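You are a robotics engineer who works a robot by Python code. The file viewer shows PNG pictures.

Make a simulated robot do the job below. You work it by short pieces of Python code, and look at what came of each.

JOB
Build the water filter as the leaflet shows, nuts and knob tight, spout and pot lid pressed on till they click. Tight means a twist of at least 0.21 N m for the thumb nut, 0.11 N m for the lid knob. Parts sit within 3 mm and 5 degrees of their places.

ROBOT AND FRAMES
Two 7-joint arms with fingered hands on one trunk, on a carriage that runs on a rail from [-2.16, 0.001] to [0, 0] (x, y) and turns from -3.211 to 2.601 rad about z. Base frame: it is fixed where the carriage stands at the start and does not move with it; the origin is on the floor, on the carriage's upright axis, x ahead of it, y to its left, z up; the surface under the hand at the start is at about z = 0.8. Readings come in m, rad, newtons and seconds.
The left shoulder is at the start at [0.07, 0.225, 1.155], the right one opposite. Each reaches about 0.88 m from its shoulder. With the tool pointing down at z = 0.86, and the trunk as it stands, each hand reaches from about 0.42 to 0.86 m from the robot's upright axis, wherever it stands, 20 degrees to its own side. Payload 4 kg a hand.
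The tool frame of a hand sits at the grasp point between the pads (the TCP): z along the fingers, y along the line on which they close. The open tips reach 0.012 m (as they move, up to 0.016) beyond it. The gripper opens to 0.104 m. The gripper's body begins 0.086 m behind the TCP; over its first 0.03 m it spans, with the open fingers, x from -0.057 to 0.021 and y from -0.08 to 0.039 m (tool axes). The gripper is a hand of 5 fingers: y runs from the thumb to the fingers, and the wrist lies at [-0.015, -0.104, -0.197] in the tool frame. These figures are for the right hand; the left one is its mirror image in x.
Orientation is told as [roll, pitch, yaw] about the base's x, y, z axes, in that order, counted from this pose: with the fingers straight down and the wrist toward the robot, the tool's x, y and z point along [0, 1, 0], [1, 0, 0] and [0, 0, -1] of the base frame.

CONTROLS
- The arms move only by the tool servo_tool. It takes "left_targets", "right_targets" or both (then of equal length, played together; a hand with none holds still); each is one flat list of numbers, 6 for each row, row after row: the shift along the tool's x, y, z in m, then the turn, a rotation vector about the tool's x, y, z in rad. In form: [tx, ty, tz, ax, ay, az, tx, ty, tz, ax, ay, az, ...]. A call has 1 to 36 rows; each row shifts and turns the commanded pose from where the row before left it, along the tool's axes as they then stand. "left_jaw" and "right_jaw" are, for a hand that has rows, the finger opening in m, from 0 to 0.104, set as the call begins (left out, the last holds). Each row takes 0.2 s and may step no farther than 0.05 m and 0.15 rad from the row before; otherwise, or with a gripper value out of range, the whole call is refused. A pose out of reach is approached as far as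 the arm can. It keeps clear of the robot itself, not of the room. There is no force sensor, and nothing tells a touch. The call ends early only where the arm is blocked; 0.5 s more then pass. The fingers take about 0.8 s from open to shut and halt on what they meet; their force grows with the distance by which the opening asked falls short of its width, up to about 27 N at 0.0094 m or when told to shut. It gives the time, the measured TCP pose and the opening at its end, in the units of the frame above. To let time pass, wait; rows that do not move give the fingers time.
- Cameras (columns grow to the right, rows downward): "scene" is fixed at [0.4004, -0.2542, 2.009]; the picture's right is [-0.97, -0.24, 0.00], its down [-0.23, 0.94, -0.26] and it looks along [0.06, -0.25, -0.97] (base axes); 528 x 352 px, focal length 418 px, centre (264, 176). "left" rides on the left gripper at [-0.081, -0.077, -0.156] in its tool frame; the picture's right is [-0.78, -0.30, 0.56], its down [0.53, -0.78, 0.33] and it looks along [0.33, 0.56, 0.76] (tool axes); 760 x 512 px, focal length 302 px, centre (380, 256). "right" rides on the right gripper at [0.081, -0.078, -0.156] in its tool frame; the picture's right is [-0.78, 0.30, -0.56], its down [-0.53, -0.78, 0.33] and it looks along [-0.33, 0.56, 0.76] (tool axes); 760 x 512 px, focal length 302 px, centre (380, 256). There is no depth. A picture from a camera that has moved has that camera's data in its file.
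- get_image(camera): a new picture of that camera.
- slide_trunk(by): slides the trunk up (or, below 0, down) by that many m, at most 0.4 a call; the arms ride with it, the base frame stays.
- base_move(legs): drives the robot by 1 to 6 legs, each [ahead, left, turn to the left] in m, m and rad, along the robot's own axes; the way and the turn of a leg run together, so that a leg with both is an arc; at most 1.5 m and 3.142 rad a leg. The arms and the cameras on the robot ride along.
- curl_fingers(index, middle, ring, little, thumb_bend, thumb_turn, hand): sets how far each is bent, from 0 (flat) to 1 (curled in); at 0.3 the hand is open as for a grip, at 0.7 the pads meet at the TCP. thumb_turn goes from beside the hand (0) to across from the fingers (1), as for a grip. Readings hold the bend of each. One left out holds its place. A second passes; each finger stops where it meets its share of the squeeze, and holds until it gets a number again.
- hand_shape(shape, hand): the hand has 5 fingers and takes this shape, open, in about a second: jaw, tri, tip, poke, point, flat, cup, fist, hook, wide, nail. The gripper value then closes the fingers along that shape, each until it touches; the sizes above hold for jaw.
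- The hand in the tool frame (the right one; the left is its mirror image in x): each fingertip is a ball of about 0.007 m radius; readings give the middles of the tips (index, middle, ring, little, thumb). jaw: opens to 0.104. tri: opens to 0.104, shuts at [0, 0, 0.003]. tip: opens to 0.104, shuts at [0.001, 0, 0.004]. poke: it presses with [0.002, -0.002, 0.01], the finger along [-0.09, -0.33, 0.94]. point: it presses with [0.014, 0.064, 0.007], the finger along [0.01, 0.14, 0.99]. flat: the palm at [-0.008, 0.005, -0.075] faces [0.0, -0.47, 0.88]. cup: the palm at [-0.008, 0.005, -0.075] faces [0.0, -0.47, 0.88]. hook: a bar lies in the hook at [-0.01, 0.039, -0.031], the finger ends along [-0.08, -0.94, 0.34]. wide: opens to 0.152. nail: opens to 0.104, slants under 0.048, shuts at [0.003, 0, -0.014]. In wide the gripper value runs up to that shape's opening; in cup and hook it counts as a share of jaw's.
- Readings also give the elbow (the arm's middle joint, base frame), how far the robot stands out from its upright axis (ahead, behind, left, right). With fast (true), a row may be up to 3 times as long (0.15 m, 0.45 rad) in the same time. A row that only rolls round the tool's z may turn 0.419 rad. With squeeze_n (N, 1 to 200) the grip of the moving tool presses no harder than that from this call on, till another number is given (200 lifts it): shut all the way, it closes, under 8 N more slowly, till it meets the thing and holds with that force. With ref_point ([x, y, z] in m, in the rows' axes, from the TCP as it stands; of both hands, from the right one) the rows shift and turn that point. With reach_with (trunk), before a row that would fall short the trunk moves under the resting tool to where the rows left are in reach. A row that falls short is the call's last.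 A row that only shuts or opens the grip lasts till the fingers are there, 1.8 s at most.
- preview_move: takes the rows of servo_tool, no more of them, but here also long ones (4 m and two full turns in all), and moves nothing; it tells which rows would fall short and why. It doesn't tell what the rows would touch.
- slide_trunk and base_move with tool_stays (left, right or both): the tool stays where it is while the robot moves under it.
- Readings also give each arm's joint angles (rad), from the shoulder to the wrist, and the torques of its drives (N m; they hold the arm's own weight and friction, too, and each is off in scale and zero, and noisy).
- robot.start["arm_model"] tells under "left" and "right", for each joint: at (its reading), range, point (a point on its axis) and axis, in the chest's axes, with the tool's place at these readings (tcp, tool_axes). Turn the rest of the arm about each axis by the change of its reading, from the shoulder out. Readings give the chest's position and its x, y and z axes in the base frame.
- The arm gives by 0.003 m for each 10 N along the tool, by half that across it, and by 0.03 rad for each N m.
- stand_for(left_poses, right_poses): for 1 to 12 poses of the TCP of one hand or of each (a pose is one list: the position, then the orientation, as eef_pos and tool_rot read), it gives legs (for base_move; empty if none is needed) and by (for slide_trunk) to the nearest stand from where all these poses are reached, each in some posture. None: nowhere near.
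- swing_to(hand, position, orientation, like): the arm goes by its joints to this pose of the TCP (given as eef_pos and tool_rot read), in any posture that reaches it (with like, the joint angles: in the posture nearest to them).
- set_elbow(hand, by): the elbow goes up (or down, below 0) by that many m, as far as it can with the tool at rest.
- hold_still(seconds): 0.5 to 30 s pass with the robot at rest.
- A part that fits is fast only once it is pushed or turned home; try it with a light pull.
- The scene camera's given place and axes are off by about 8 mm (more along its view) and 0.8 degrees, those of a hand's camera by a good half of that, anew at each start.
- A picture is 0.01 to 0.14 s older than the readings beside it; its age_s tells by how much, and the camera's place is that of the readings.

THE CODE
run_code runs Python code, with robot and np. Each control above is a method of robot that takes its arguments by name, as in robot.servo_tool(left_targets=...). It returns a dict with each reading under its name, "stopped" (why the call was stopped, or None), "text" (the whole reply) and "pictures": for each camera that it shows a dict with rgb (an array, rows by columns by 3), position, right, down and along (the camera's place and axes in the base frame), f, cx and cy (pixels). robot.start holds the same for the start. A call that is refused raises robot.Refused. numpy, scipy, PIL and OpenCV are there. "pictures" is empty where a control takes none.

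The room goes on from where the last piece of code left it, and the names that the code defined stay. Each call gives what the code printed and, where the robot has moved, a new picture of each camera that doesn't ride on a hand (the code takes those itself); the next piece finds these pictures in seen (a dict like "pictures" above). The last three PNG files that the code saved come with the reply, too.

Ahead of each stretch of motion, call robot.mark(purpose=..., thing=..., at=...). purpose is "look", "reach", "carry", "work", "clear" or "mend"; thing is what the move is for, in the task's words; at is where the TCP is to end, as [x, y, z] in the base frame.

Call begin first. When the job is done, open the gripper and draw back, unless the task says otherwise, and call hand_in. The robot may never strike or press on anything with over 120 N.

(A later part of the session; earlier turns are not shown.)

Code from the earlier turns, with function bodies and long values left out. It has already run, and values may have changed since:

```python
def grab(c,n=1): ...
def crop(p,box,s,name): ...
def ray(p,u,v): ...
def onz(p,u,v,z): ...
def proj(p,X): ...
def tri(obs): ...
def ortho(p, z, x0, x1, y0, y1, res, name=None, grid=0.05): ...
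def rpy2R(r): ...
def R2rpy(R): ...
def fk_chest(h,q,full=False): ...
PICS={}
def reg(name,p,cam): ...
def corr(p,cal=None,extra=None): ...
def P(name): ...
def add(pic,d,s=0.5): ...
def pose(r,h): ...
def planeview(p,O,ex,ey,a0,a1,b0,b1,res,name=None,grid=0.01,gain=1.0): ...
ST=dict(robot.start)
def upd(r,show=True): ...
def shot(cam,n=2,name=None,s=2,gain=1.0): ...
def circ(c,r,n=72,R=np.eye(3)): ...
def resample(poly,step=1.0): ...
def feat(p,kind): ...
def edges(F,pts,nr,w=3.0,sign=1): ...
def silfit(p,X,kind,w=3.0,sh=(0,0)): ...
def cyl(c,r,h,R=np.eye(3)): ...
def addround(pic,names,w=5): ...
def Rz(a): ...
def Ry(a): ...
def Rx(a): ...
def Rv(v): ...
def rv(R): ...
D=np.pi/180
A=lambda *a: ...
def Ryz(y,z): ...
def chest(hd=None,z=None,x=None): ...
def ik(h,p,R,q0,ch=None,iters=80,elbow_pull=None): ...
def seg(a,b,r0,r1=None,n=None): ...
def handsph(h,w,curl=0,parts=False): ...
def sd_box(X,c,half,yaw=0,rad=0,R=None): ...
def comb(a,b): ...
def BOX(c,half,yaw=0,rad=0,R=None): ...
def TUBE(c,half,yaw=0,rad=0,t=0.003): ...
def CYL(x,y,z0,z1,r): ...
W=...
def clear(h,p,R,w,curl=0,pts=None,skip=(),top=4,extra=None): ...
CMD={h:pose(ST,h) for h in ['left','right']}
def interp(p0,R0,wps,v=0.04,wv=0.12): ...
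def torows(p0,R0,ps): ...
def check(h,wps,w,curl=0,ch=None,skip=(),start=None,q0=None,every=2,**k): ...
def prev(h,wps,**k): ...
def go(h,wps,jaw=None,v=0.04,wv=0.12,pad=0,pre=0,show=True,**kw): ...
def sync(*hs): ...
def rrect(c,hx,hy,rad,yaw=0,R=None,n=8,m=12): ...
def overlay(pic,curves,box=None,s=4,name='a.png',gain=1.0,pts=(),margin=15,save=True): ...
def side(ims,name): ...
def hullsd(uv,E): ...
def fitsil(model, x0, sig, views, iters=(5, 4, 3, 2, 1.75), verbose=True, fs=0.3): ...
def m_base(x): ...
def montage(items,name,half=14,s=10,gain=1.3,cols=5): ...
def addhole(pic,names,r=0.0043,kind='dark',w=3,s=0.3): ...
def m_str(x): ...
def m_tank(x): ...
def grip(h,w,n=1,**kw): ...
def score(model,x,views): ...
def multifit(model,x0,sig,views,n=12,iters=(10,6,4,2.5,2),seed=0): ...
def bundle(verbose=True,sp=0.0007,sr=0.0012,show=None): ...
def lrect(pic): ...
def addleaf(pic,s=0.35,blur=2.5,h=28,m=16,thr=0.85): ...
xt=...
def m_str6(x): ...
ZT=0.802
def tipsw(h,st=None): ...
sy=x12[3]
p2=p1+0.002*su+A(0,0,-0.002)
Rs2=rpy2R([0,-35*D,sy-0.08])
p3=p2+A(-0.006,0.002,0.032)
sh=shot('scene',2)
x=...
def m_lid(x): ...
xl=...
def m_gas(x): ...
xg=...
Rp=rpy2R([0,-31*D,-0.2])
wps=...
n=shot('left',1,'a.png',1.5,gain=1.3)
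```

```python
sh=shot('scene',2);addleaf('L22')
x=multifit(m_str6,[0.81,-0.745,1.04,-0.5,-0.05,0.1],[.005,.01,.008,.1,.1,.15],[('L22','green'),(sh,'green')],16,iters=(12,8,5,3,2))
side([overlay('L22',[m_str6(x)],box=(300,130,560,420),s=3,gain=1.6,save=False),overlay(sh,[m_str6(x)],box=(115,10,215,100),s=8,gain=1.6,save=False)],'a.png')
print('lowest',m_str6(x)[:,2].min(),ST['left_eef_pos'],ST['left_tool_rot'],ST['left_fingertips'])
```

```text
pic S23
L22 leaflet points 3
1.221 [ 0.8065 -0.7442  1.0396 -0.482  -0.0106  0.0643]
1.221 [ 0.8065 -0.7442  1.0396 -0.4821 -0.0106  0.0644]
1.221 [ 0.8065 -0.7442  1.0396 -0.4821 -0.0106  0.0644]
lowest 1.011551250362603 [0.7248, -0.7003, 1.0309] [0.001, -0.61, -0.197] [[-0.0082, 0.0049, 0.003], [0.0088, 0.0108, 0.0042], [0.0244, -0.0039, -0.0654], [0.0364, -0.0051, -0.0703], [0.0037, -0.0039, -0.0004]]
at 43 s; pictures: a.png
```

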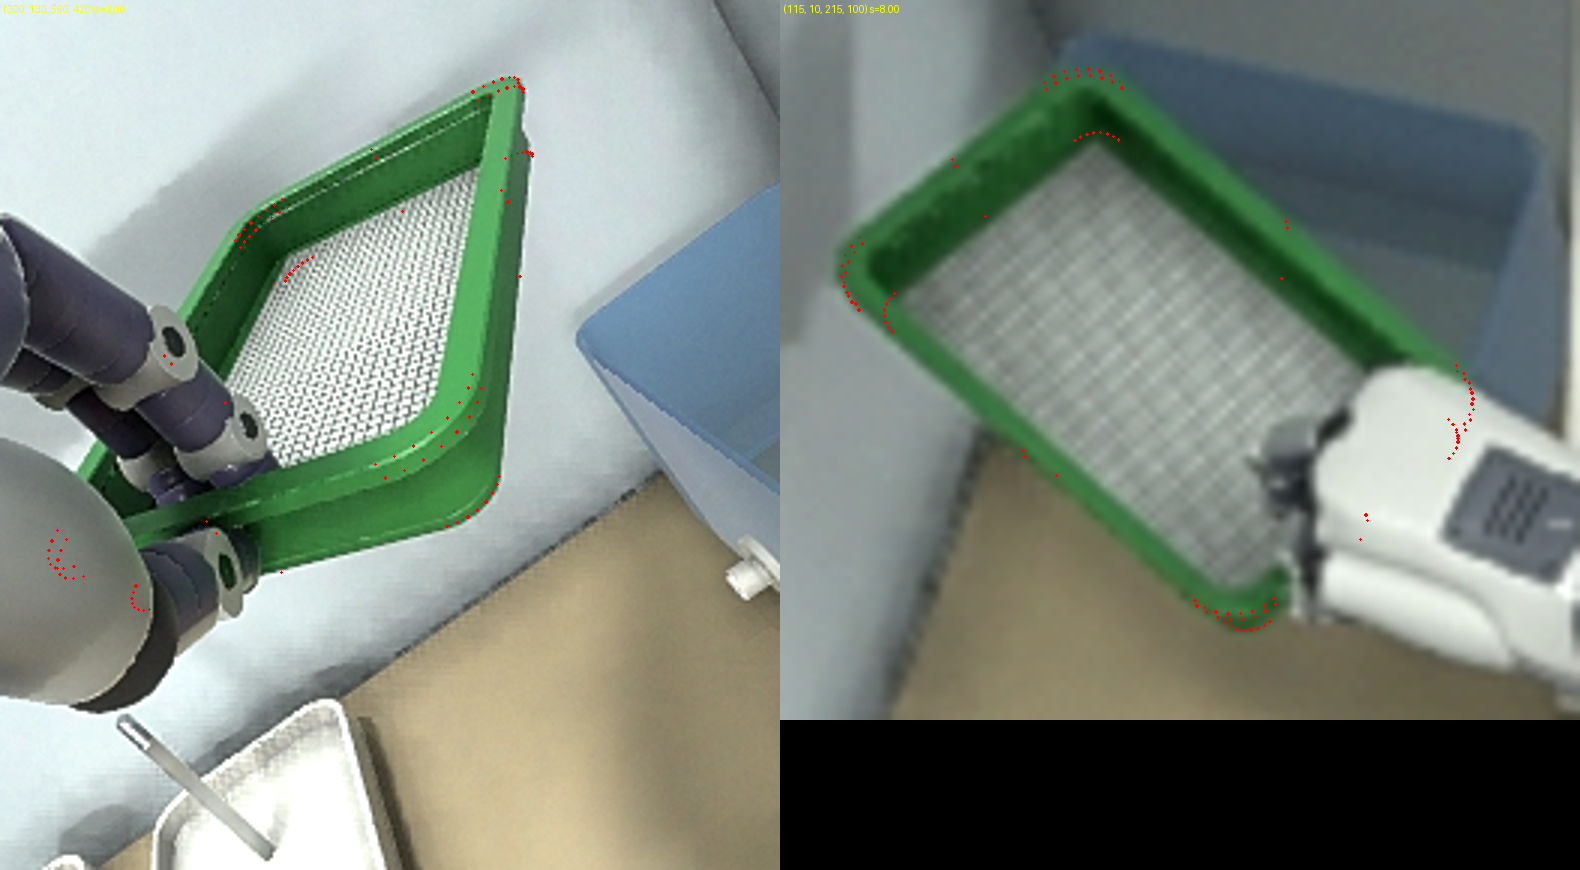

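```python
for yw in [0.0,0.1,0.25]:
    wps=[((0.56,-0.60,0.99),rpy2R([0,-33*D,-0.35])),((0.28,-0.61,0.95),rpy2R([0,-33*D,-0.4])),((0.09,-0.65,0.91),rpy2R([0,-33*D,-0.15])),((0.045,-0.68,0.87),rpy2R([0,-33*D,yw])),((0.04,-0.685,0.83),rpy2R([0,-35*D,yw]))]
    print(yw);prev('left',wps,v=0.035)
```

```text
0.0
left hand would fall short: row 19, 20, 21, 22, 23, 24, 25 (row 19: joint 1, 2 at its end (1 is at the shoulder); short by 0.013 m and 0.017 rad; another posture of the arm reaches the last pose; with reach_with the robot looks for a place from which the rows are in reach)
left fingertips at the last pose, as now bent (base frame): [[0.047, -0.693, 0.83], [0.052, -0.677, 0.832], [0.0, -0.66, 0.881], [-0.003, -0.648, 0.884], [0.039, -0.681, 0.828]]
0.1
left hand would fall short: row 19, 20, 21, 22, 23, 24, 25, 26 (row 19: joint 1, 2 at its end (1 is at the shoulder); short by 0.013 m and 0.017 rad; another posture of the arm reaches the last pose; with reach_with the robot looks for a place from which the rows are in reach)
left fingertips at the last pose, as now bent (base frame): [[0.048, -0.692, 0.83], [0.051, -0.676, 0.832], [-0.002, -0.664, 0.881], [-0.006, -0.653, 0.884], [0.038, -0.681, 0.828]]
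0.25
left hand would fall short: row 19, 20, 21, 22, 23, 24, 25, 26, 27 (row 19: joint 1, 2 at its end (1 is at the shoulder); short by 0.013 m and 0.017 rad; the last pose is in reach with the trunk moved by -0.1 m; with reach_with the robot looks for a place from which the rows are in reach)
left fingertips at the last pose, as now bent (base frame): [[0.049, -0.691, 0.83], [0.05, -0.675, 0.832], [-0.005, -0.671, 0.881], [-0.011, -0.66, 0.884], [0.038, -0.682, 0.828]]
at 43 s; pictures: scene
```

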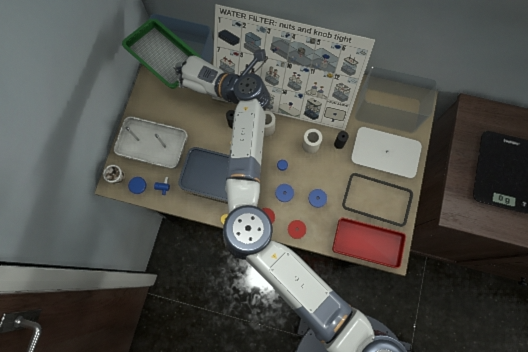

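```python
def railmove(dx,dh=0.0,**kw):
    hd=ST['robot x, y, heading'][2]
    r=upd(robot.base_move(legs=[[float(dx*np.cos(hd)),float(-dx*np.sin(hd)),float(dh)]],**kw));sync();return r
wps=[((0.69,-0.645,0.99),rpy2R([0,-33*D,0.05]))]
check('left',wps,0.004,2,every=5)
go('left',wps,v=0.02,wv=0.06)
r=railmove(-0.54);print(r['text'][:150]);print(ST['left_fingertips'])
n=shot('left',2,'b.png',1.5,gain=1.3);sh=shot('scene',2);addleaf(n)
p,R=pose(ST,'left')
x=multifit(m_str6,[p[0]+0.09,p[1]-0.01,p[2]+0.008,-0.1,-0.01,0.03],[.005,.015,.008,.2,.1,.12],[(n,'green'),(sh,'green')],16,iters=(12,8,5,3,2))
side([overlay(n,[m_str6(x)],box=(300,130,560,420),s=3,gain=1.6,save=False),overlay(sh,[m_str6(x)],box=(290,70,440,200),s=6,gain=1.3,save=False)],'a.png')
```

```text
0 [ 0.713 -0.682  1.017] err 0.0 0.0 q [ 1.58  1.64 -1.75  1.03  0.39 -1.32  1.64] el [ 0.47 -0.33  1.17] [(125, 'cam', 'leaflet'), (146, 'index', 'leaflet'), (147, 'thumb', 'leaflet')]
2 [ 0.69  -0.645  0.99 ] err 0.0 0.0 q [ 1.56  1.65 -1.8   1.14  0.45 -1.52  1.78] el [ 0.47 -0.33  1.17] [(117, 'thumb', 'coreA'), (123, 'cam', 'leaflet'), (131, 'index', 'coreA')]
left t 44.7 pos [ 0.6909 -0.6455  0.99  ] err mm [ 0.9 -0.5  0. ] rot err [ 0.    -0.002 -0.006] w 0.0031 
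  q [1.536, 1.651, -1.778, 1.126, 0.45, -1.511, 1.78] el [0.4651, -0.3251, 1.1661] chest z 1.1697 
  tq [4.31, 0.76, 5.32, -1.3, -1.35, -0.2, 0.01]
t 48.4 stopped None base [-0.5377, -0.0038, -2.087] chest z 1.1679
  left [0.1509, -0.6482, 0.9902] [0.004, -0.578, 0.042] w 0.0031 q [1.536, 1.651, -1.777, 1.126, 0.45, -1.511, 1.775] el [-0.0734, -0.3308, 1.1641]
  right [-1.1061, -0.0958, 1.1148] [-0.002, -0.001, -2.078] w 0.1038 q [-0.017, 1.185, 0.885, 2.201, 1.426, -1.892, 0.333] el [-1.0532, 0.1941, 1.0556]
time_s: 48.4
left_eef_pos: [0.1509, -0.6482, 0.9902]
left_tool_rot: [0.004, -0.578, 0.042]
left_gripper_width: 0.0031
left_shape: tri
left_bend: [0.71
[[-0.0081, 0.0036, 0.0026], [0.0092, 0.0081, 0.0028], [0.0244, -0.0039, -0.0654], [0.0364, -0.0051, -0.0703], [0.0041, -0.0061, 0.0011]]
pic L24
pic S25
L24 leaflet points 27
1.108 [ 0.24   -0.653   1.0018 -0.0337 -0.0005  0.0989]
1.108 [ 0.24   -0.653   1.0018 -0.0336 -0.0006  0.0989]
1.107 [ 0.24   -0.653   1.0019 -0.0333 -0.0003  0.1004]
at 48 s; pictures: scene, b.png, a.png
```

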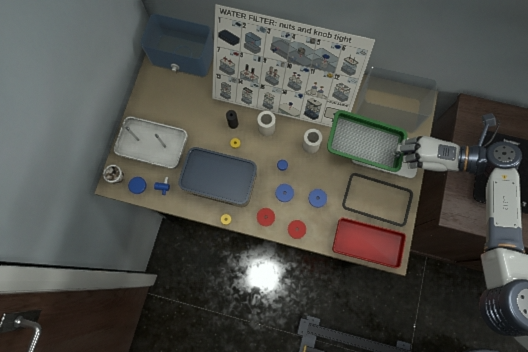

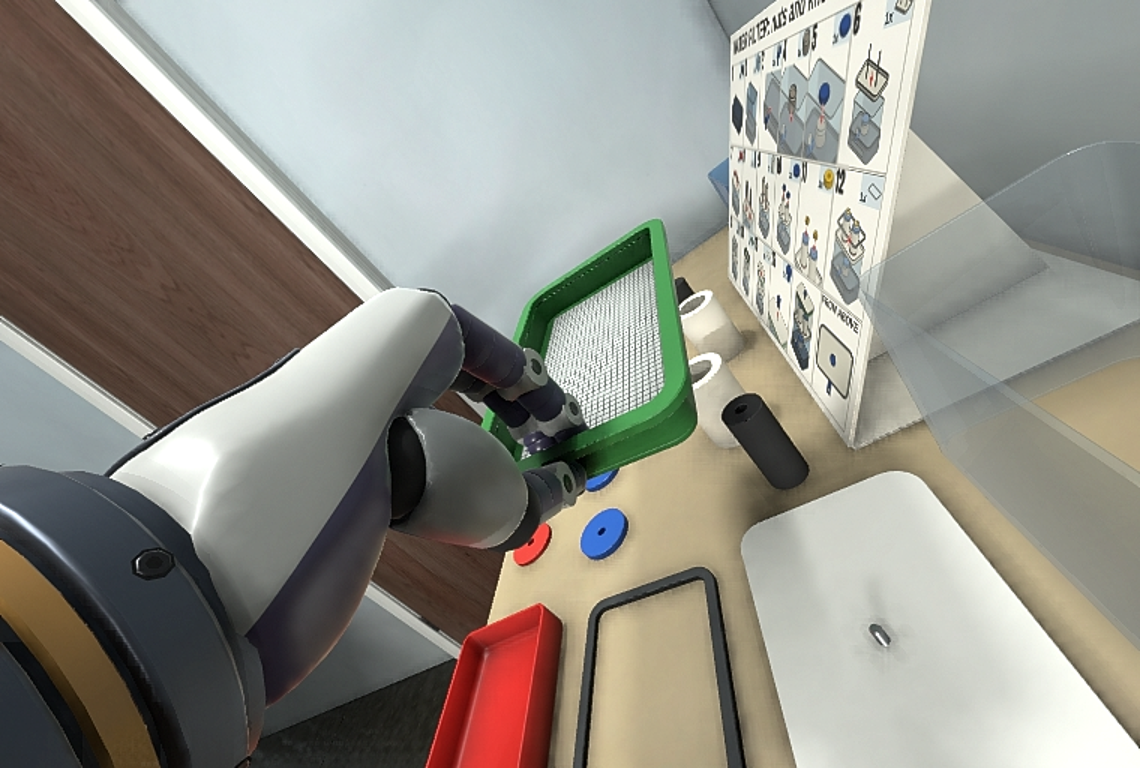

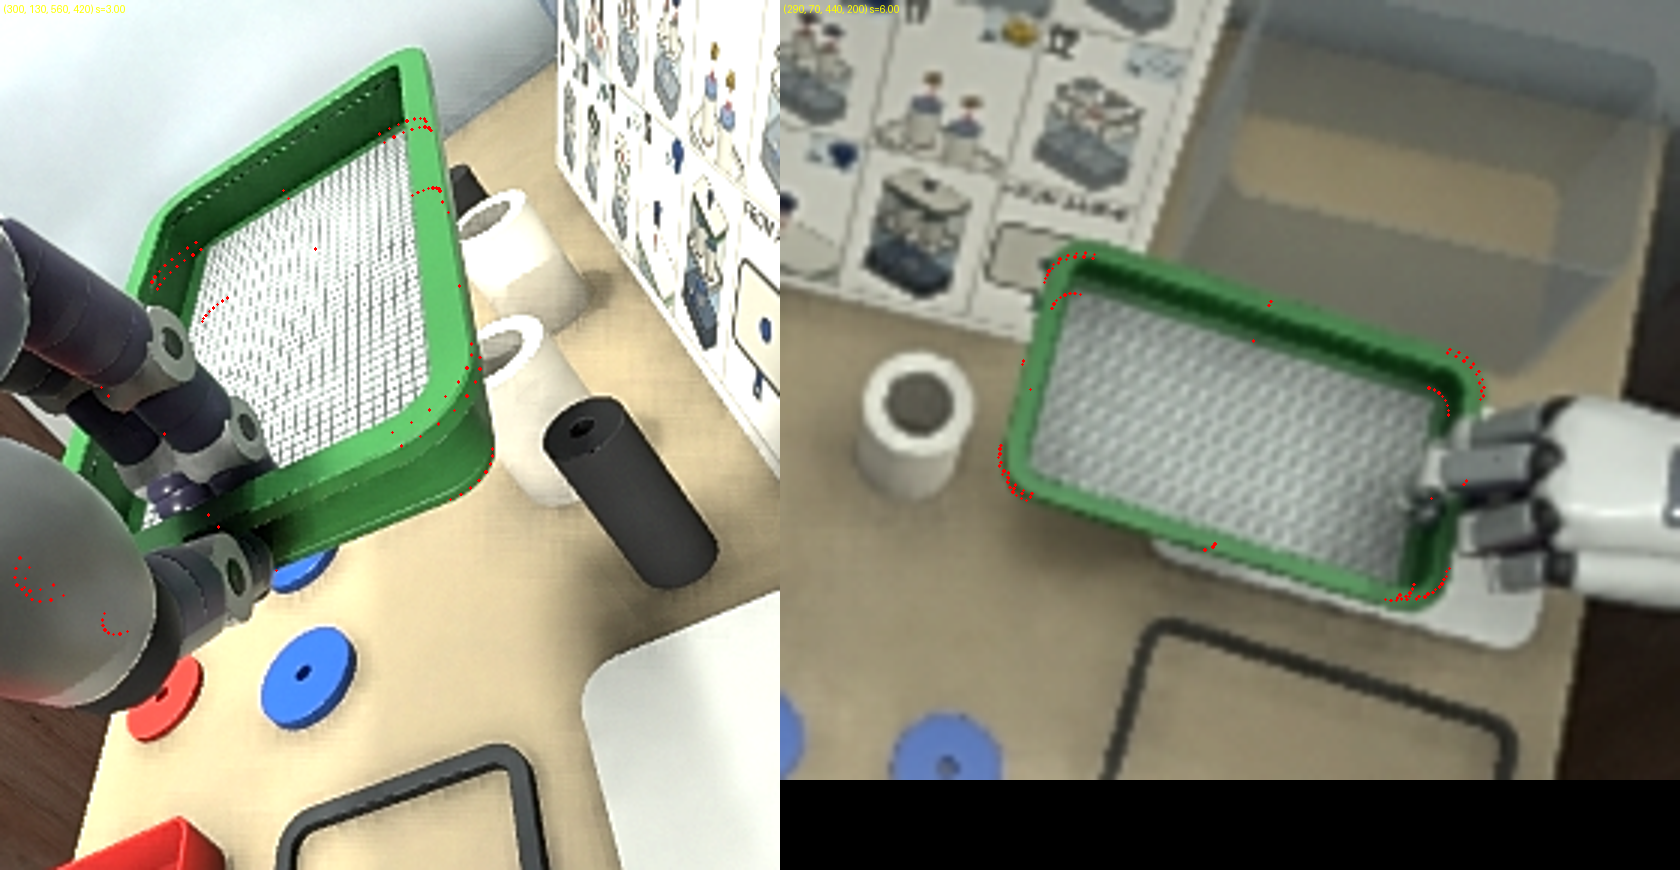

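```python
x=multifit(m_str6,[p[0]+0.088,p[1]-0.003,p[2]+0.022,-0.05,-0.17,0.05],[.004,.005,.005,.05,.06,.1],[('L24','green'),('S25','green')],10,iters=(12,8,5,3,2))
overlay('L24',[m_str6(x)],box=(300,130,560,420),s=3,gain=1.6,name='b.png')
Rpl=rpy2R([0,-27*D,0.04])
wps=[((0.06,-0.685,0.92),Rpl),((0.04,-0.695,0.865),Rpl)]
check('left',wps,0.004,2,every=2);prev('left',wps+[((0.038,-0.70,0.83),Rpl)])
```

```text
1.071 [ 0.2405 -0.6499  1.0083 -0.0067 -0.1268  0.0802]
1.071 [ 0.2405 -0.6499  1.0083 -0.0065 -0.127   0.0801]
1.071 [ 0.2405 -0.6499  1.0083 -0.0067 -0.1268  0.0803]
0 [ 0.128 -0.657  0.973] err 0.0 0.0 q [ 1.52  1.63 -1.8   1.14  0.5  -1.53  1.82] el [-0.08 -0.34  1.16] [(126, 'index', 'utank'), (128, 'thumb', 'utank'), (142, 'middle', 'utank')]
2 [ 0.083 -0.676  0.938] err 0.0 0.0 q [ 1.49  1.54 -1.85  1.14  0.6  -1.55  1.92] el [-0.1  -0.36  1.16] [(100, 'index', 'utank'), (105, 'thumb', 'utank'), (111, 'thumb', 'lid')]
4 [ 0.05  -0.69   0.893] err 0.0 0.0 q [ 1.42  1.44 -1.9   1.1   0.69 -1.52  2.03] el [-0.12 -0.39  1.15] [(67, 'thumb', 'lid'), (74, 'index', 'lid'), (74, 'middle', 'lid')]
5 [ 0.04  -0.695  0.865] err 0.0 0.0 q [ 1.36  1.38 -1.93  1.04  0.74 -1.48  2.09] el [-0.13 -0.4   1.14] [(42, 'thumb', 'lid'), (46, 'index', 'lid'), (46, 'middle', 'lid')]
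every row is in reach
left fingertips at the last pose, as now bent (base frame): [[0.043, -0.707, 0.831], [0.046, -0.69, 0.831], [0.004, -0.676, 0.887], [0.0, -0.664, 0.891], [0.033, -0.695, 0.827]]
at 48 s; pictures: scene, b.png
```

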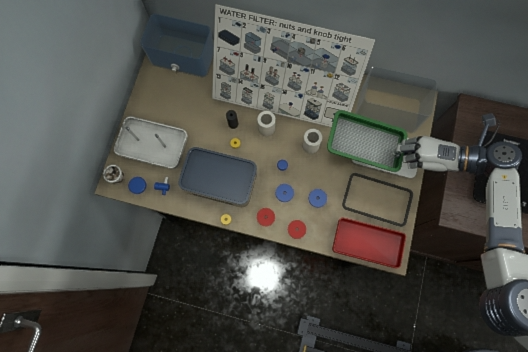

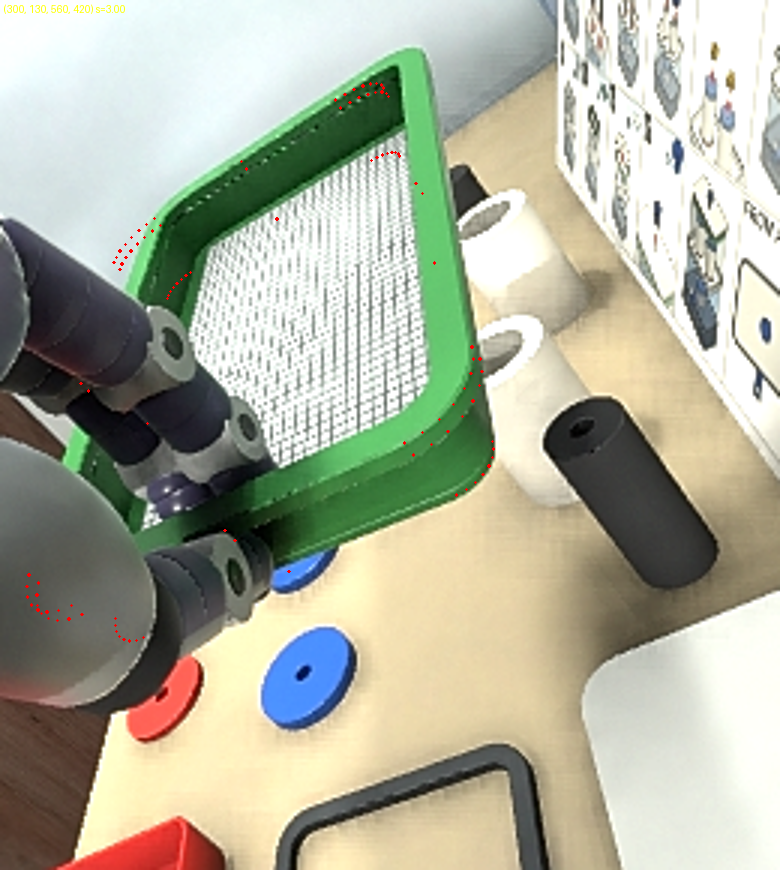

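```python
go('left',wps,v=0.025,wv=0.06);print(ST['left_fingertips'])
n=shot('left',1);sh=shot('scene',1);n2=shot('left',1);print(PICS[n]['age_s'],np.abs(PICS[n]['rgb'].astype(int)-PICS[n2]['rgb']).mean())
p,R=pose(ST,'left')
x=multifit(m_str6,[p[0]+0.09,p[1]-0.005,p[2]+0.01,-0.1,-0.03,0.03],[.004,.012,.008,.15,.1,.12],[(n,'green')],16,iters=(14,10,6,3,2))
xx=multifit(m_str6,x,[.004,.012,.004,.15,.05,.05],[(sh,'green')],5,iters=(5,3,2))
side([overlay(n,[m_str6(x)],box=(300,130,560,420),s=3,gain=1.6,save=False),overlay(sh,[m_str6(x)],box=(320,90,450,220),s=6,gain=1.3,save=False)],'a.png')
```

```text
left t 50.7 pos [ 0.0408 -0.6941  0.8655] err mm [0.8 0.9 0.5] rot err [ 0.002 -0.005  0.004] w 0.0026 
  q [1.306, 1.367, -1.859, 1.033, 0.724, -1.492, 2.08] el [-0.1273, -0.4062, 1.1429] chest z 1.1679 
  tq [9.02, 5.39, 4.17, -1.8, -1.23, -0.48, 0.0]
[[-0.0088, 0.0041, 0.0015], [0.0092, 0.0081, 0.0028], [0.0244, -0.0039, -0.0654], [0.0364, -0.0051, -0.0703], [0.0049, -0.0053, 0.0008]]
pic L26
pic S27
pic L28
0.052 6.848430646929825
0.525 [ 0.1298 -0.7066  0.8708 -0.1688  0.047   0.0992]
0.525 [ 0.1298 -0.7066  0.8708 -0.1688  0.047   0.0992]
0.525 [ 0.1298 -0.7066  0.8708 -0.1687  0.047   0.0992]
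0.765 [ 0.1324 -0.6992  0.8959 -0.1805  0.0381  0.1537]
0.765 [ 0.1325 -0.6991  0.8959 -0.1805  0.038   0.1543]
0.765 [ 0.1324 -0.6992  0.8957 -0.1797  0.0351  0.1546]
at 51 s; pictures: scene, a.png
```

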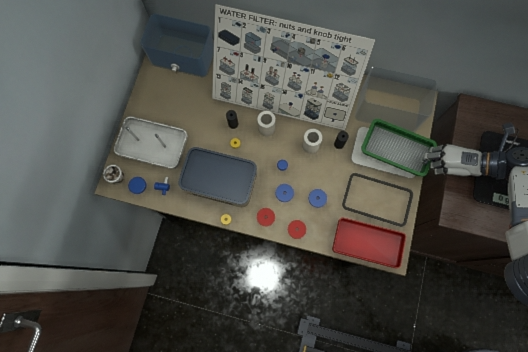

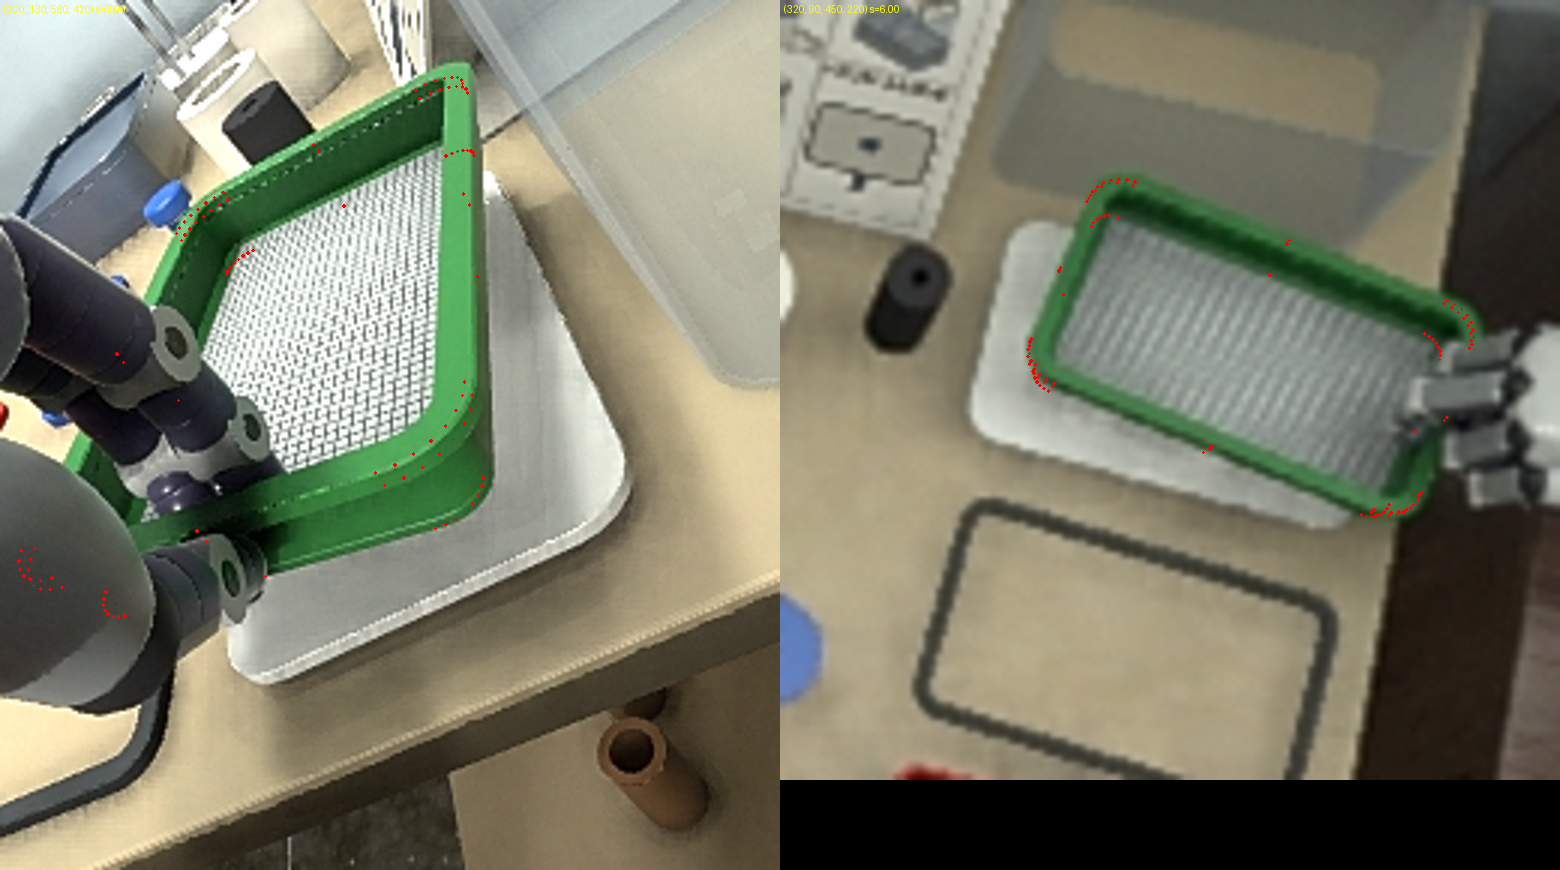

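```python
Rpl=rpy2R([-0.05,-32*D,0.13])
wps=[((0.037,-0.698,0.845),Rpl,0.012),((0.036,-0.698,0.8315),Rpl,0.005)]
prev('left',wps)
go('left',wps,wv=0.05,pad=1);print(ST['left_fingertips'])
n=shot('left',1);sh=shot('scene',1)
p,R=pose(ST,'left')
x=multifit(m_str6,[p[0]+0.09,p[1]-0.005,p[2]+0.012,-0.07,-0.08,0.0],[.004,.008,.005,.1,.06,.08],[(n,'green'),(sh,'green')],10,iters=(12,8,5,3,2))
side([overlay(n,[m_str6(x)],box=(300,130,560,420),s=3,gain=1.6,save=False),overlay(sh,[m_str6(x)],box=(320,90,450,220),s=6,gain=1.3,save=False)],'a.png')
```

```text
every row is in reach
left fingertips at the last pose, as now bent (base frame): [[0.041, -0.706, 0.833], [0.043, -0.688, 0.834], [-0.005, -0.674, 0.885], [-0.009, -0.662, 0.887], [0.032, -0.694, 0.829]]
left t 52.2 pos [ 0.035  -0.6973  0.8317] err mm [-1.   0.7  0.2] rot err [-0.005 -0.     0.004] w 0.0026 
  q [1.239, 1.234, -1.955, 0.892, 0.782, -1.485, 2.234] el [-0.1597, -0.4295, 1.1184] chest z 1.1671 
  tq [9.75, 6.31, 3.02, -3.17, -1.2, -0.6, 0.03]
[[-0.0077, 0.0053, 0.0026], [0.0092, 0.0081, 0.0028], [0.0244, -0.0039, -0.0654], [0.0364, -0.0051, -0.0703], [0.0022, -0.0049, 0.0013]]
pic L29
pic S30
1.205 [ 0.1252 -0.696   0.8463  0.0152 -0.0698  0.0207]
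1.205 [ 0.1252 -0.696   0.8463  0.0152 -0.0699  0.0206]
1.205 [ 0.1252 -0.696   0.8463  0.0152 -0.0699  0.0206]
at 52 s; pictures: scene, a.png
```

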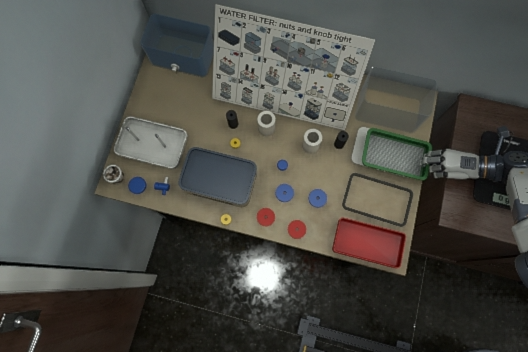

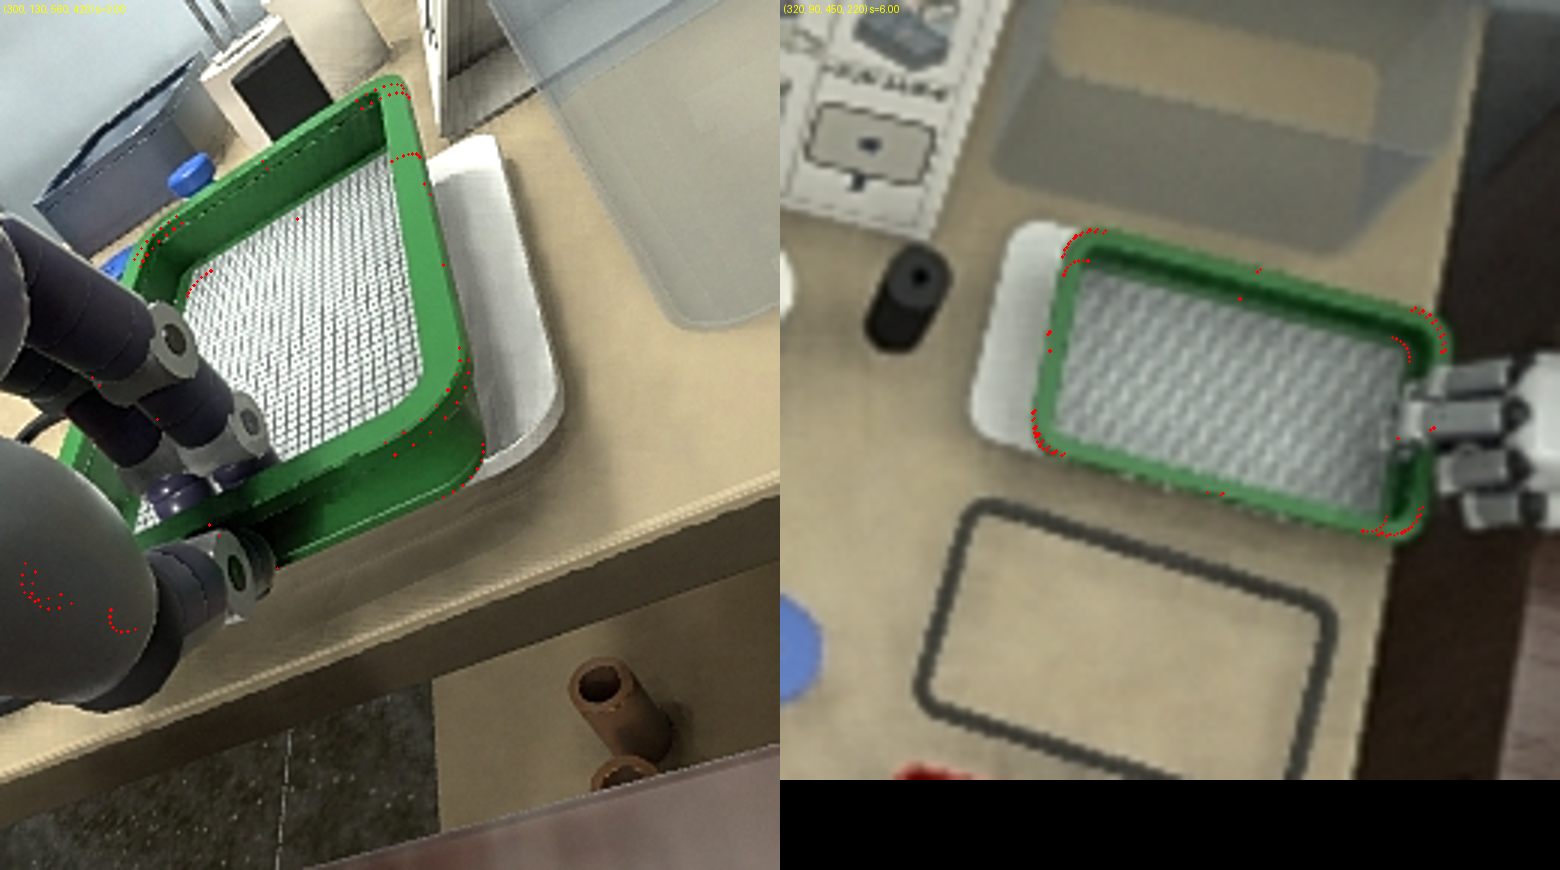

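```python
go('left',[((0.036,-0.705,0.8275),Rpl,0.003)],pad=1)
robot.mark(purpose='clear',thing='green strainer',at=[0.03,-0.69,0.96])
grip('left',0.028)
go('left',[((0.031,-0.705,0.86),Rpl,0.012)])
n=shot('left',1);sh=shot('scene',2)
xstr=multifit(m_str6,[0.125,-0.703,0.843,0,-0.08,0.0],[.004,.005,.004,.06,.05,.06],[(n,'green'),(sh,'green')],8,iters=(10,6,4,3,2))
side([overlay(n,[m_str6(xstr)],box=(300,130,560,420),s=3,gain=1.6,save=False),overlay(sh,[m_str6(xstr)],box=(320,90,450,220),s=6,gain=1.3,save=False)],'a.png')
```

```text
left t 53.1 pos [ 0.0367 -0.7035  0.8295] err mm [0.7 1.5 2. ] rot err [-0.005  0.002  0.004] w 0.0028 
  q [1.22, 1.201, -1.95, 0.829, 0.798, -1.461, 2.217] el [-0.1693, -0.433, 1.1137] chest z 1.1671 
  tq [9.83, 6.36, 2.56, -3.04, -1.19, -0.61, 0.01]
left t 54.5 pos [ 0.0365 -0.7034  0.83  ] err mm [0.5 1.6 2.5] rot err [-0.004 -0.001  0.002] w 0.0283 
  q [1.222, 1.199, -1.951, 0.831, 0.796, -1.463, 2.218] el [-0.1693, -0.433, 1.1137] chest z 1.1671 
  tq [9.9, 5.97, 2.48, -2.86, -0.98, -0.45, 0.03]
  tips [[-0.0083, 0.0209, 0.0043], [0.0082, 0.0211, 0.0037], [0.025, -0.0069, -0.0544], [0.0367, -0.0087, -0.0617], [-0.0009, -0.0229, 0.0026]] [0.6, 0.59, 0.95, 0.97, 0.59, 1.0]
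left t 55.6 pos [ 0.0304 -0.7031  0.8616] err mm [-0.6  1.9  1.6] rot err [-0.004 -0.001  0.002] w 0.0283 
  q [1.306, 1.265, -1.927, 0.939, 0.735, -1.546, 2.185] el [-0.1555, -0.4281, 1.1268] chest z 1.1671 
  tq [9.41, 4.55, 3.35, -2.82, -0.98, -0.43, -0.01]
pic L31
pic S32
1.082 [ 0.1304 -0.6799  0.8417  0.2331 -0.0164 -0.1494]
1.082 [ 0.1304 -0.6799  0.8417  0.233  -0.0165 -0.1494]
1.077 [ 0.1306 -0.6799  0.8416  0.2327 -0.0169 -0.149 ]
at 56 s; pictures: scene, a.png
```

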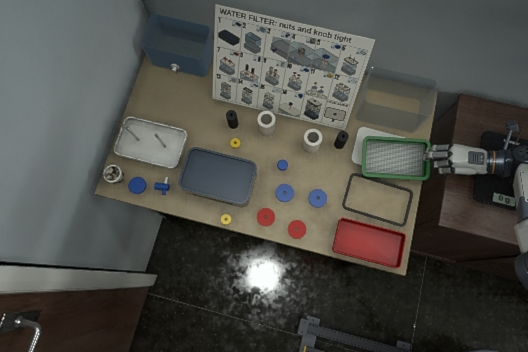

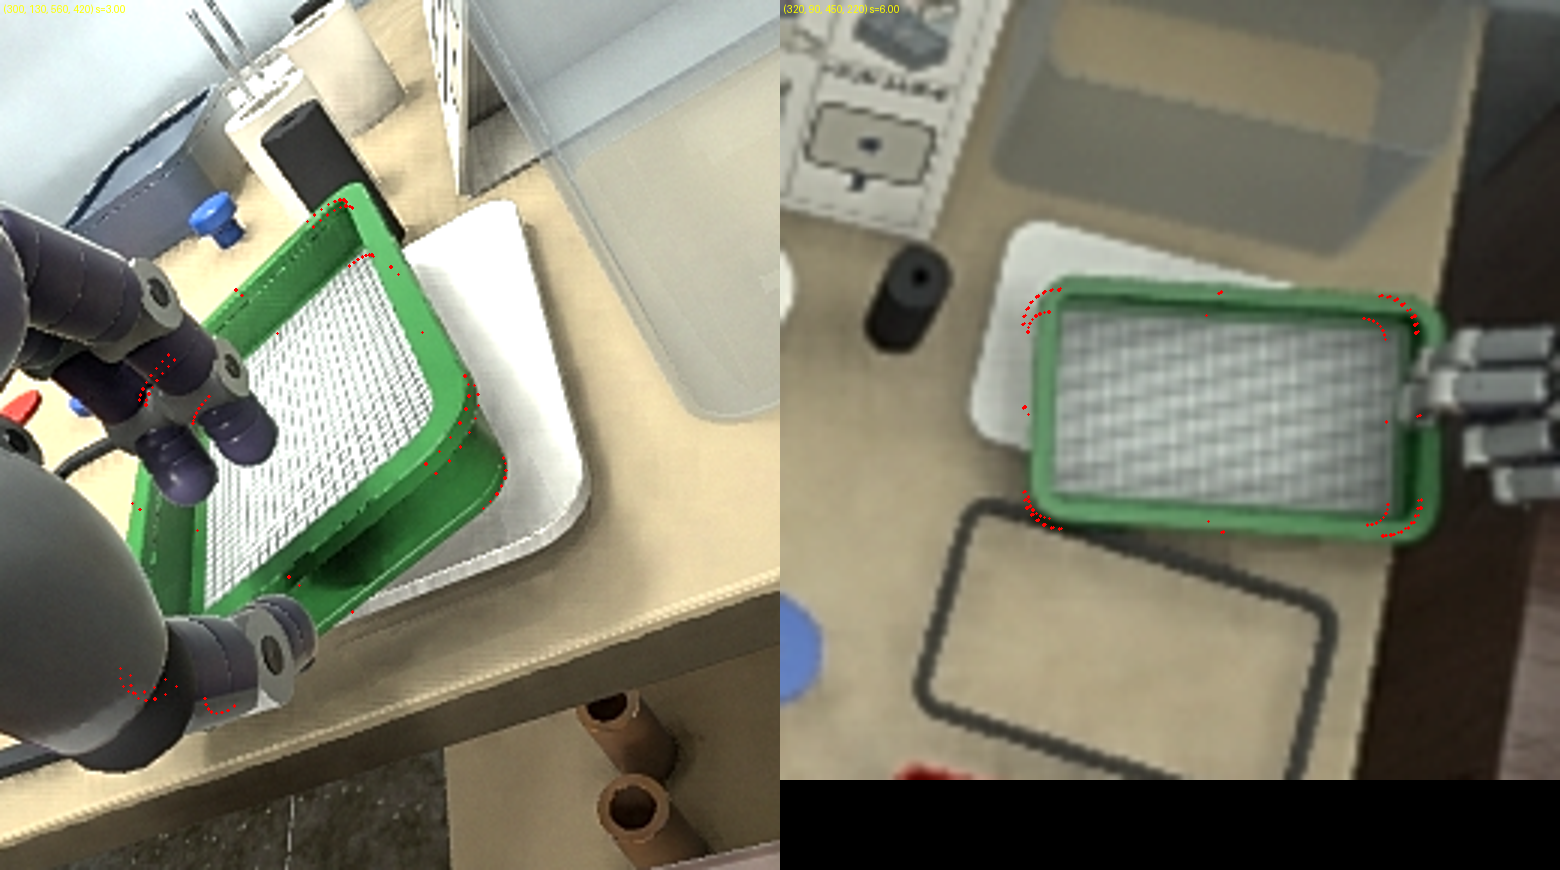

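```python
W['strainer']=BOX((0.128,-0.68,0.828),(0.096,0.059,0.02),0.23,0.017)
TC=A(0.8378,-0.8674,0);tcorner=TC+Rz(-0.005)@A(-0.0797,0.0413,0);az=np.arctan2(tcorner[1],tcorner[0]);tu=A(np.cos(az),np.sin(az),0)
apex=tcorner-0.015*tu;print(apex,np.linalg.norm(apex),az)
Rt=rpy2R([0,-47*D,az])
robot.mark(purpose='reach',thing='lower tank (blue), by its near corner',at=[0.749,-0.816,0.893])
wps=[((0.04,-0.70,0.93),Rpl),((0.115,-0.71,1.11),Rt)]
check('left',wps,0.04,2,every=3);prev('left',wps)
go('left',wps,jaw=0.045,wv=0.14)
r=railmove(0.56,-2.098-ST['robot x, y, heading'][2]);print(ST['chest position'])
```

```text
[ 0.7482 -0.8147  0.    ] 1.106077196244947 -0.8279193096102373
0 [ 0.036 -0.702  0.895] err 0.0 0.0 q [ 1.39  1.34 -1.92  1.02  0.68 -1.6   2.12] el [-0.14 -0.41  1.14] [(29, 'thumb', 'strainer'), (50, 'middle', 'strainer'), (51, 'index', 'strainer')]
3 [ 0.057 -0.702  0.97 ] err 0.0 0.0 q [ 1.57  1.57 -1.88  1.29  0.41 -1.57  1.94] el [-0.09 -0.36  1.16] [(87, 'index', 'utank'), (94, 'thumb', 'utank'), (97, 'thumb', 'strainer')]
6 [ 0.082 -0.706  1.03 ] err 0.0 0.0 q [ 1.63  1.79 -1.78  1.47  0.19 -1.32  1.73] el [-0.06 -0.29  1.16] [(114, 'thumb', 'utank'), (127, 'index', 'utank'), (135, 'middle', 'utank')]
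9 [ 0.107 -0.709  1.09 ] err 0.0 0.0 q [ 1.64  1.96 -1.64  1.51  0.13 -0.91  1.5 ] el [-0.04 -0.23  1.16] [(158, 'thumb', 'utank'), (180, 'index', 'utank'), (184, 'middle', 'utank')]
10 [ 0.115 -0.71   1.11 ] err 0.0 0.0 q [ 1.63  2.   -1.59  1.48  0.16 -0.75  1.42] el [-0.04 -0.22  1.16] [(175, 'thumb', 'utank'), (198, 'index', 'utank'), (202, 'middle', 'utank')]
every row is in reach
left fingertips at the last pose, as now bent (base frame): [[0.12, -0.728, 1.123], [0.133, -0.716, 1.123], [0.103, -0.659, 1.143], [0.107, -0.647, 1.147], [0.106, -0.7, 1.092]]
left t 57.9 pos [ 0.1147 -0.7085  1.1113] err mm [-0.3  1.5  1.3] rot err [ 0.004 -0.005 -0.   ] w 0.0443 
  q [1.595, 1.991, -1.58, 1.487, 0.155, -0.752, 1.435] el [-0.0374, -0.2212, 1.1634] chest z 1.1692 
  tq [1.49, -0.87, 7.48, -0.02, -0.88, 0.2, 0.05]
t 61.7 stopped None base [-0.0015, -0.0018, -2.092] chest z 1.168
  left [0.6448, -0.7164, 1.1107] [0.003, -0.821, -0.842] w 0.0443 q [1.599, 1.99, -1.583, 1.485, 0.15, -0.754, 1.442] el [0.4976, -0.2249, 1.1648]
  right [-0.5693, -0.0906, 1.1143] [0.0, 0.001, -2.09] w 0.1038 q [-0.012, 1.183, 0.881, 2.201, 1.426, -1.895, 0.333] el [-0.5137, 0.1989, 1.0566]
[-0.0005, -0.001, 1.168]
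at 62 s; pictures: scene
```

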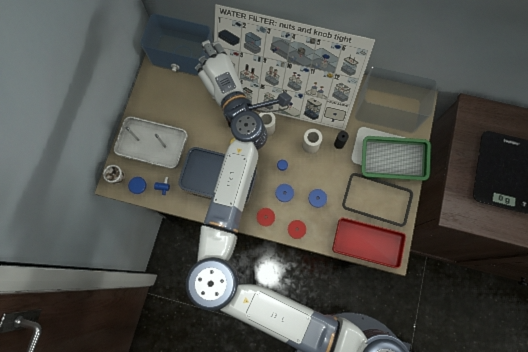

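```python
n=shot('left',2,'a.png',1.5,gain=1.4);addleaf(n)
for pit in [44,47,52]:
  for dr in [0,0.004,0.008]:
    R=rpy2R([0,-pit*D,az]);p=apex+tu*(0.001+dr)+A(0,0,0.893+0.19)
    q,ep,er,pts=ik('left',p,R,ST['left_joint angles'])
    r=robot.preview_move(left_targets=torows(*CMD['left'],interp(*CMD['left'],[(p-0.03*tu,R),(p,R,0.005)])))
    print(pit,dr,np.linalg.norm(pts[5]-pts[1]).round(4),q[3].round(2),round(ep,4),r['text'].split('\n')[0][:170])
```

```text
pic L33
L33 leaflet points 12
44 0 0.6604 0.22 0.0003 every row is in reach
44 0.004 0.6611 0.14 0.0034 left hand would fall short: row 10 (row 10: the arm is stretched; short by 0.003 m and 0.0 rad; no clear posture reaches the last pose from here; with reach_with the robo
44 0.008 0.6612 0.13 0.0072 left hand would fall short: row 10 (row 10: the arm is stretched; short by 0.007 m and 0.0 rad; no clear posture reaches the last pose from here; with reach_with the robo
47 0 0.6576 0.33 0.0001 every row is in reach
47 0.004 0.6609 0.18 0.0008 every row is in reach
47 0.008 0.6612 0.14 0.0044 left hand would fall short: row 10 (row 10: the arm is stretched; short by 0.005 m and 0.0 rad; no clear posture reaches the last pose from here; with reach_with the robo
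52 0 0.6544 0.41 0.0001 every row is in reach
52 0.004 0.6583 0.31 0.0002 every row is in reach
52 0.008 0.661 0.17 0.0015 every row is in reach
at 62 s; pictures: scene, a.png
```

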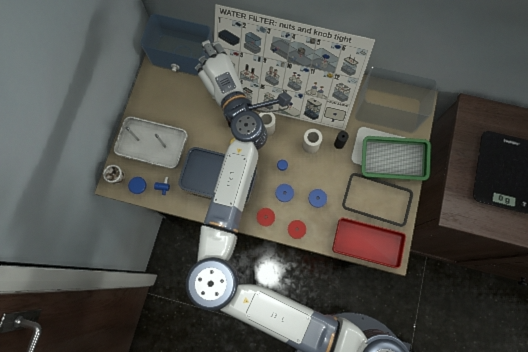

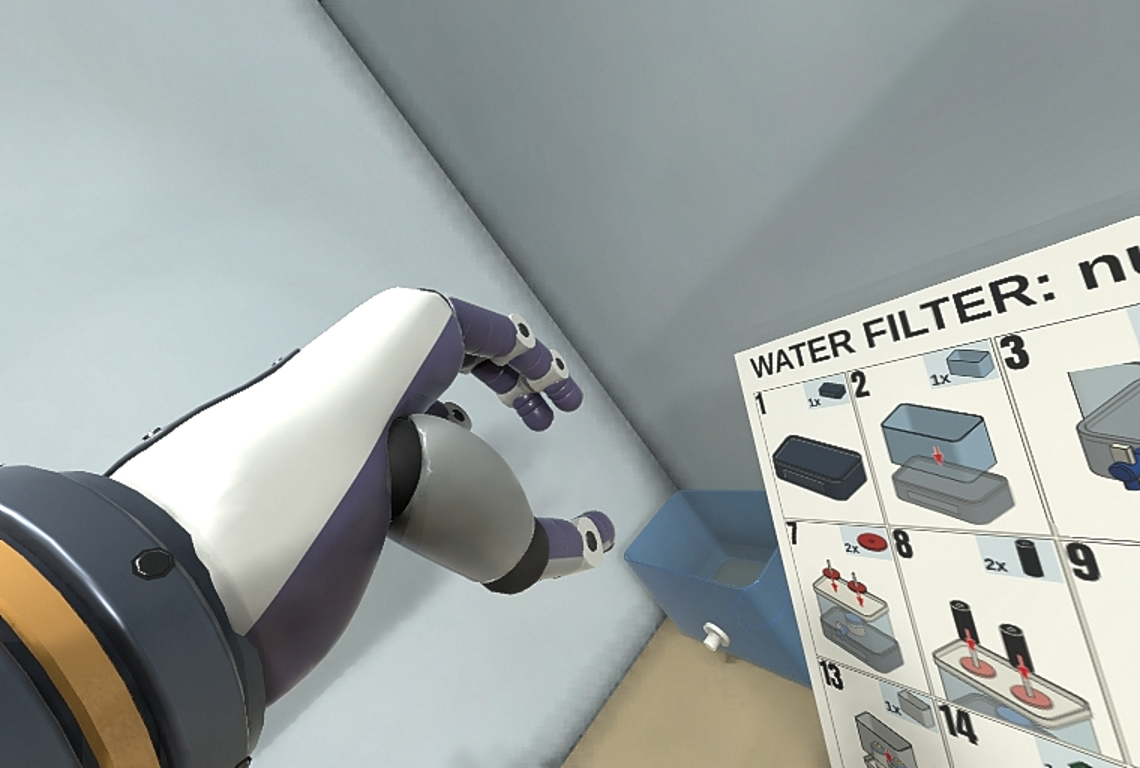

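```python
Rt=rpy2R([0,-45*D,az])
go('left',[(apex-0.018*tu+A(0,0,1.125),Rt)],v=0.03)
print(clear('left',apex-0.018*tu+A(0,0,0.93),Rt,0.045,2,top=5),clear('left',apex+A(0,0,0.894),Rt,0.045,2,top=6))
r=upd(robot.slide_trunk(by=-0.195),False);sync();print(ST['left_eef_pos'],ST['left_elbow'],ST['chest position'])
n=shot('left',2,'b.png',1.5,gain=1.4);addleaf(n);bundle(show=['stub','tc'])
xt=fitsil(m_tank,xt,[.01,.01,.05,.01,.003,.003,.003,.002],[('L1','blue'),('L4','blue'),('L7','blue'),('L8','blue'),('L22','blue'),('L33','blue'),(n,'blue'),('S0','blue')],iters=(4,3,2))
overlay(n,[m_tank(xt)],pts=list(tipsw('left')[[0,1,4]])+[apex+A(0,0,0.911)],gain=1.7,name='a.png')
```

```text
left t 63.2 pos [ 0.7352 -0.8029  1.1242] err mm [-0.8 -1.5 -0.8] rot err [ 0.003 -0.005 -0.001] w 0.0443 
  q [1.524, 1.588, -1.419, 0.639, 0.496, -0.368, 0.997] el [0.4522, -0.3516, 1.1714] chest z 1.169 
  tq [4.96, 1.07, 4.11, 0.64, -0.39, 0.47, 0.03]
[(18, 'thumb', 'leaflet'), (30, 'thumb', 'tank'), (30, 'middle', 'tank'), (30, 'index', 'tank'), (34, 'index', 'leaflet')] [(3, 'middle', 'tank'), (6, 'index', 'tank'), (9, 'thumb', 'leaflet'), (12, 'thumb', 'tank'), (17, 'ring', 'tank'), (24, 'palm', 'leaflet')]
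[0.7356, -0.8016, 0.9307] [0.4465, -0.3552, 0.9795] [-0.0008, -0.0005, 0.9739]
pic L34
L34 leaflet points 6
scene [ 0.0054  0.0007 -0.0001 -0.0175 -0.0142 -0.0088] [0.0021 0.0027 0.0012 0.0022 0.0017 0.0011]
left [ 0.0012  0.0017 -0.0025 -0.0043 -0.0011 -0.0026] [0.0006 0.0004 0.0007 0.001  0.0009 0.001 ]
right [-0.0005  0.0001 -0.0007 -0.0031 -0.004   0.0037] [0.001  0.0009 0.001  0.0013 0.0017 0.0014]
stub [ 0.839  -0.7953  0.8334] [0.0009 0.0007 0.0008] []
tc [ 0.9557 -0.3685  0.8022] [0.0014 0.0006 0.0011] []
obs 298 median res 0.2 extra rms [0.0004 0.0005 0.0003 0.0005 0.0004 0.0003]
fit [ 0.8382 -0.868  -0.0056  0.9106  0.095   0.057   0.017   0.8018] 
 sd [0.0002 0.0001 0.0016 0.0001 0.0002 0.0001 0.0005 0.0002] n/med [(140, 0.19), (137, 0.18), (164, 0.18), (119, 0.24), (110, 0.3), (118, 0.22), (70, 0.42), (197, 0.3)]
at 66 s; pictures: scene, b.png, a.png
```

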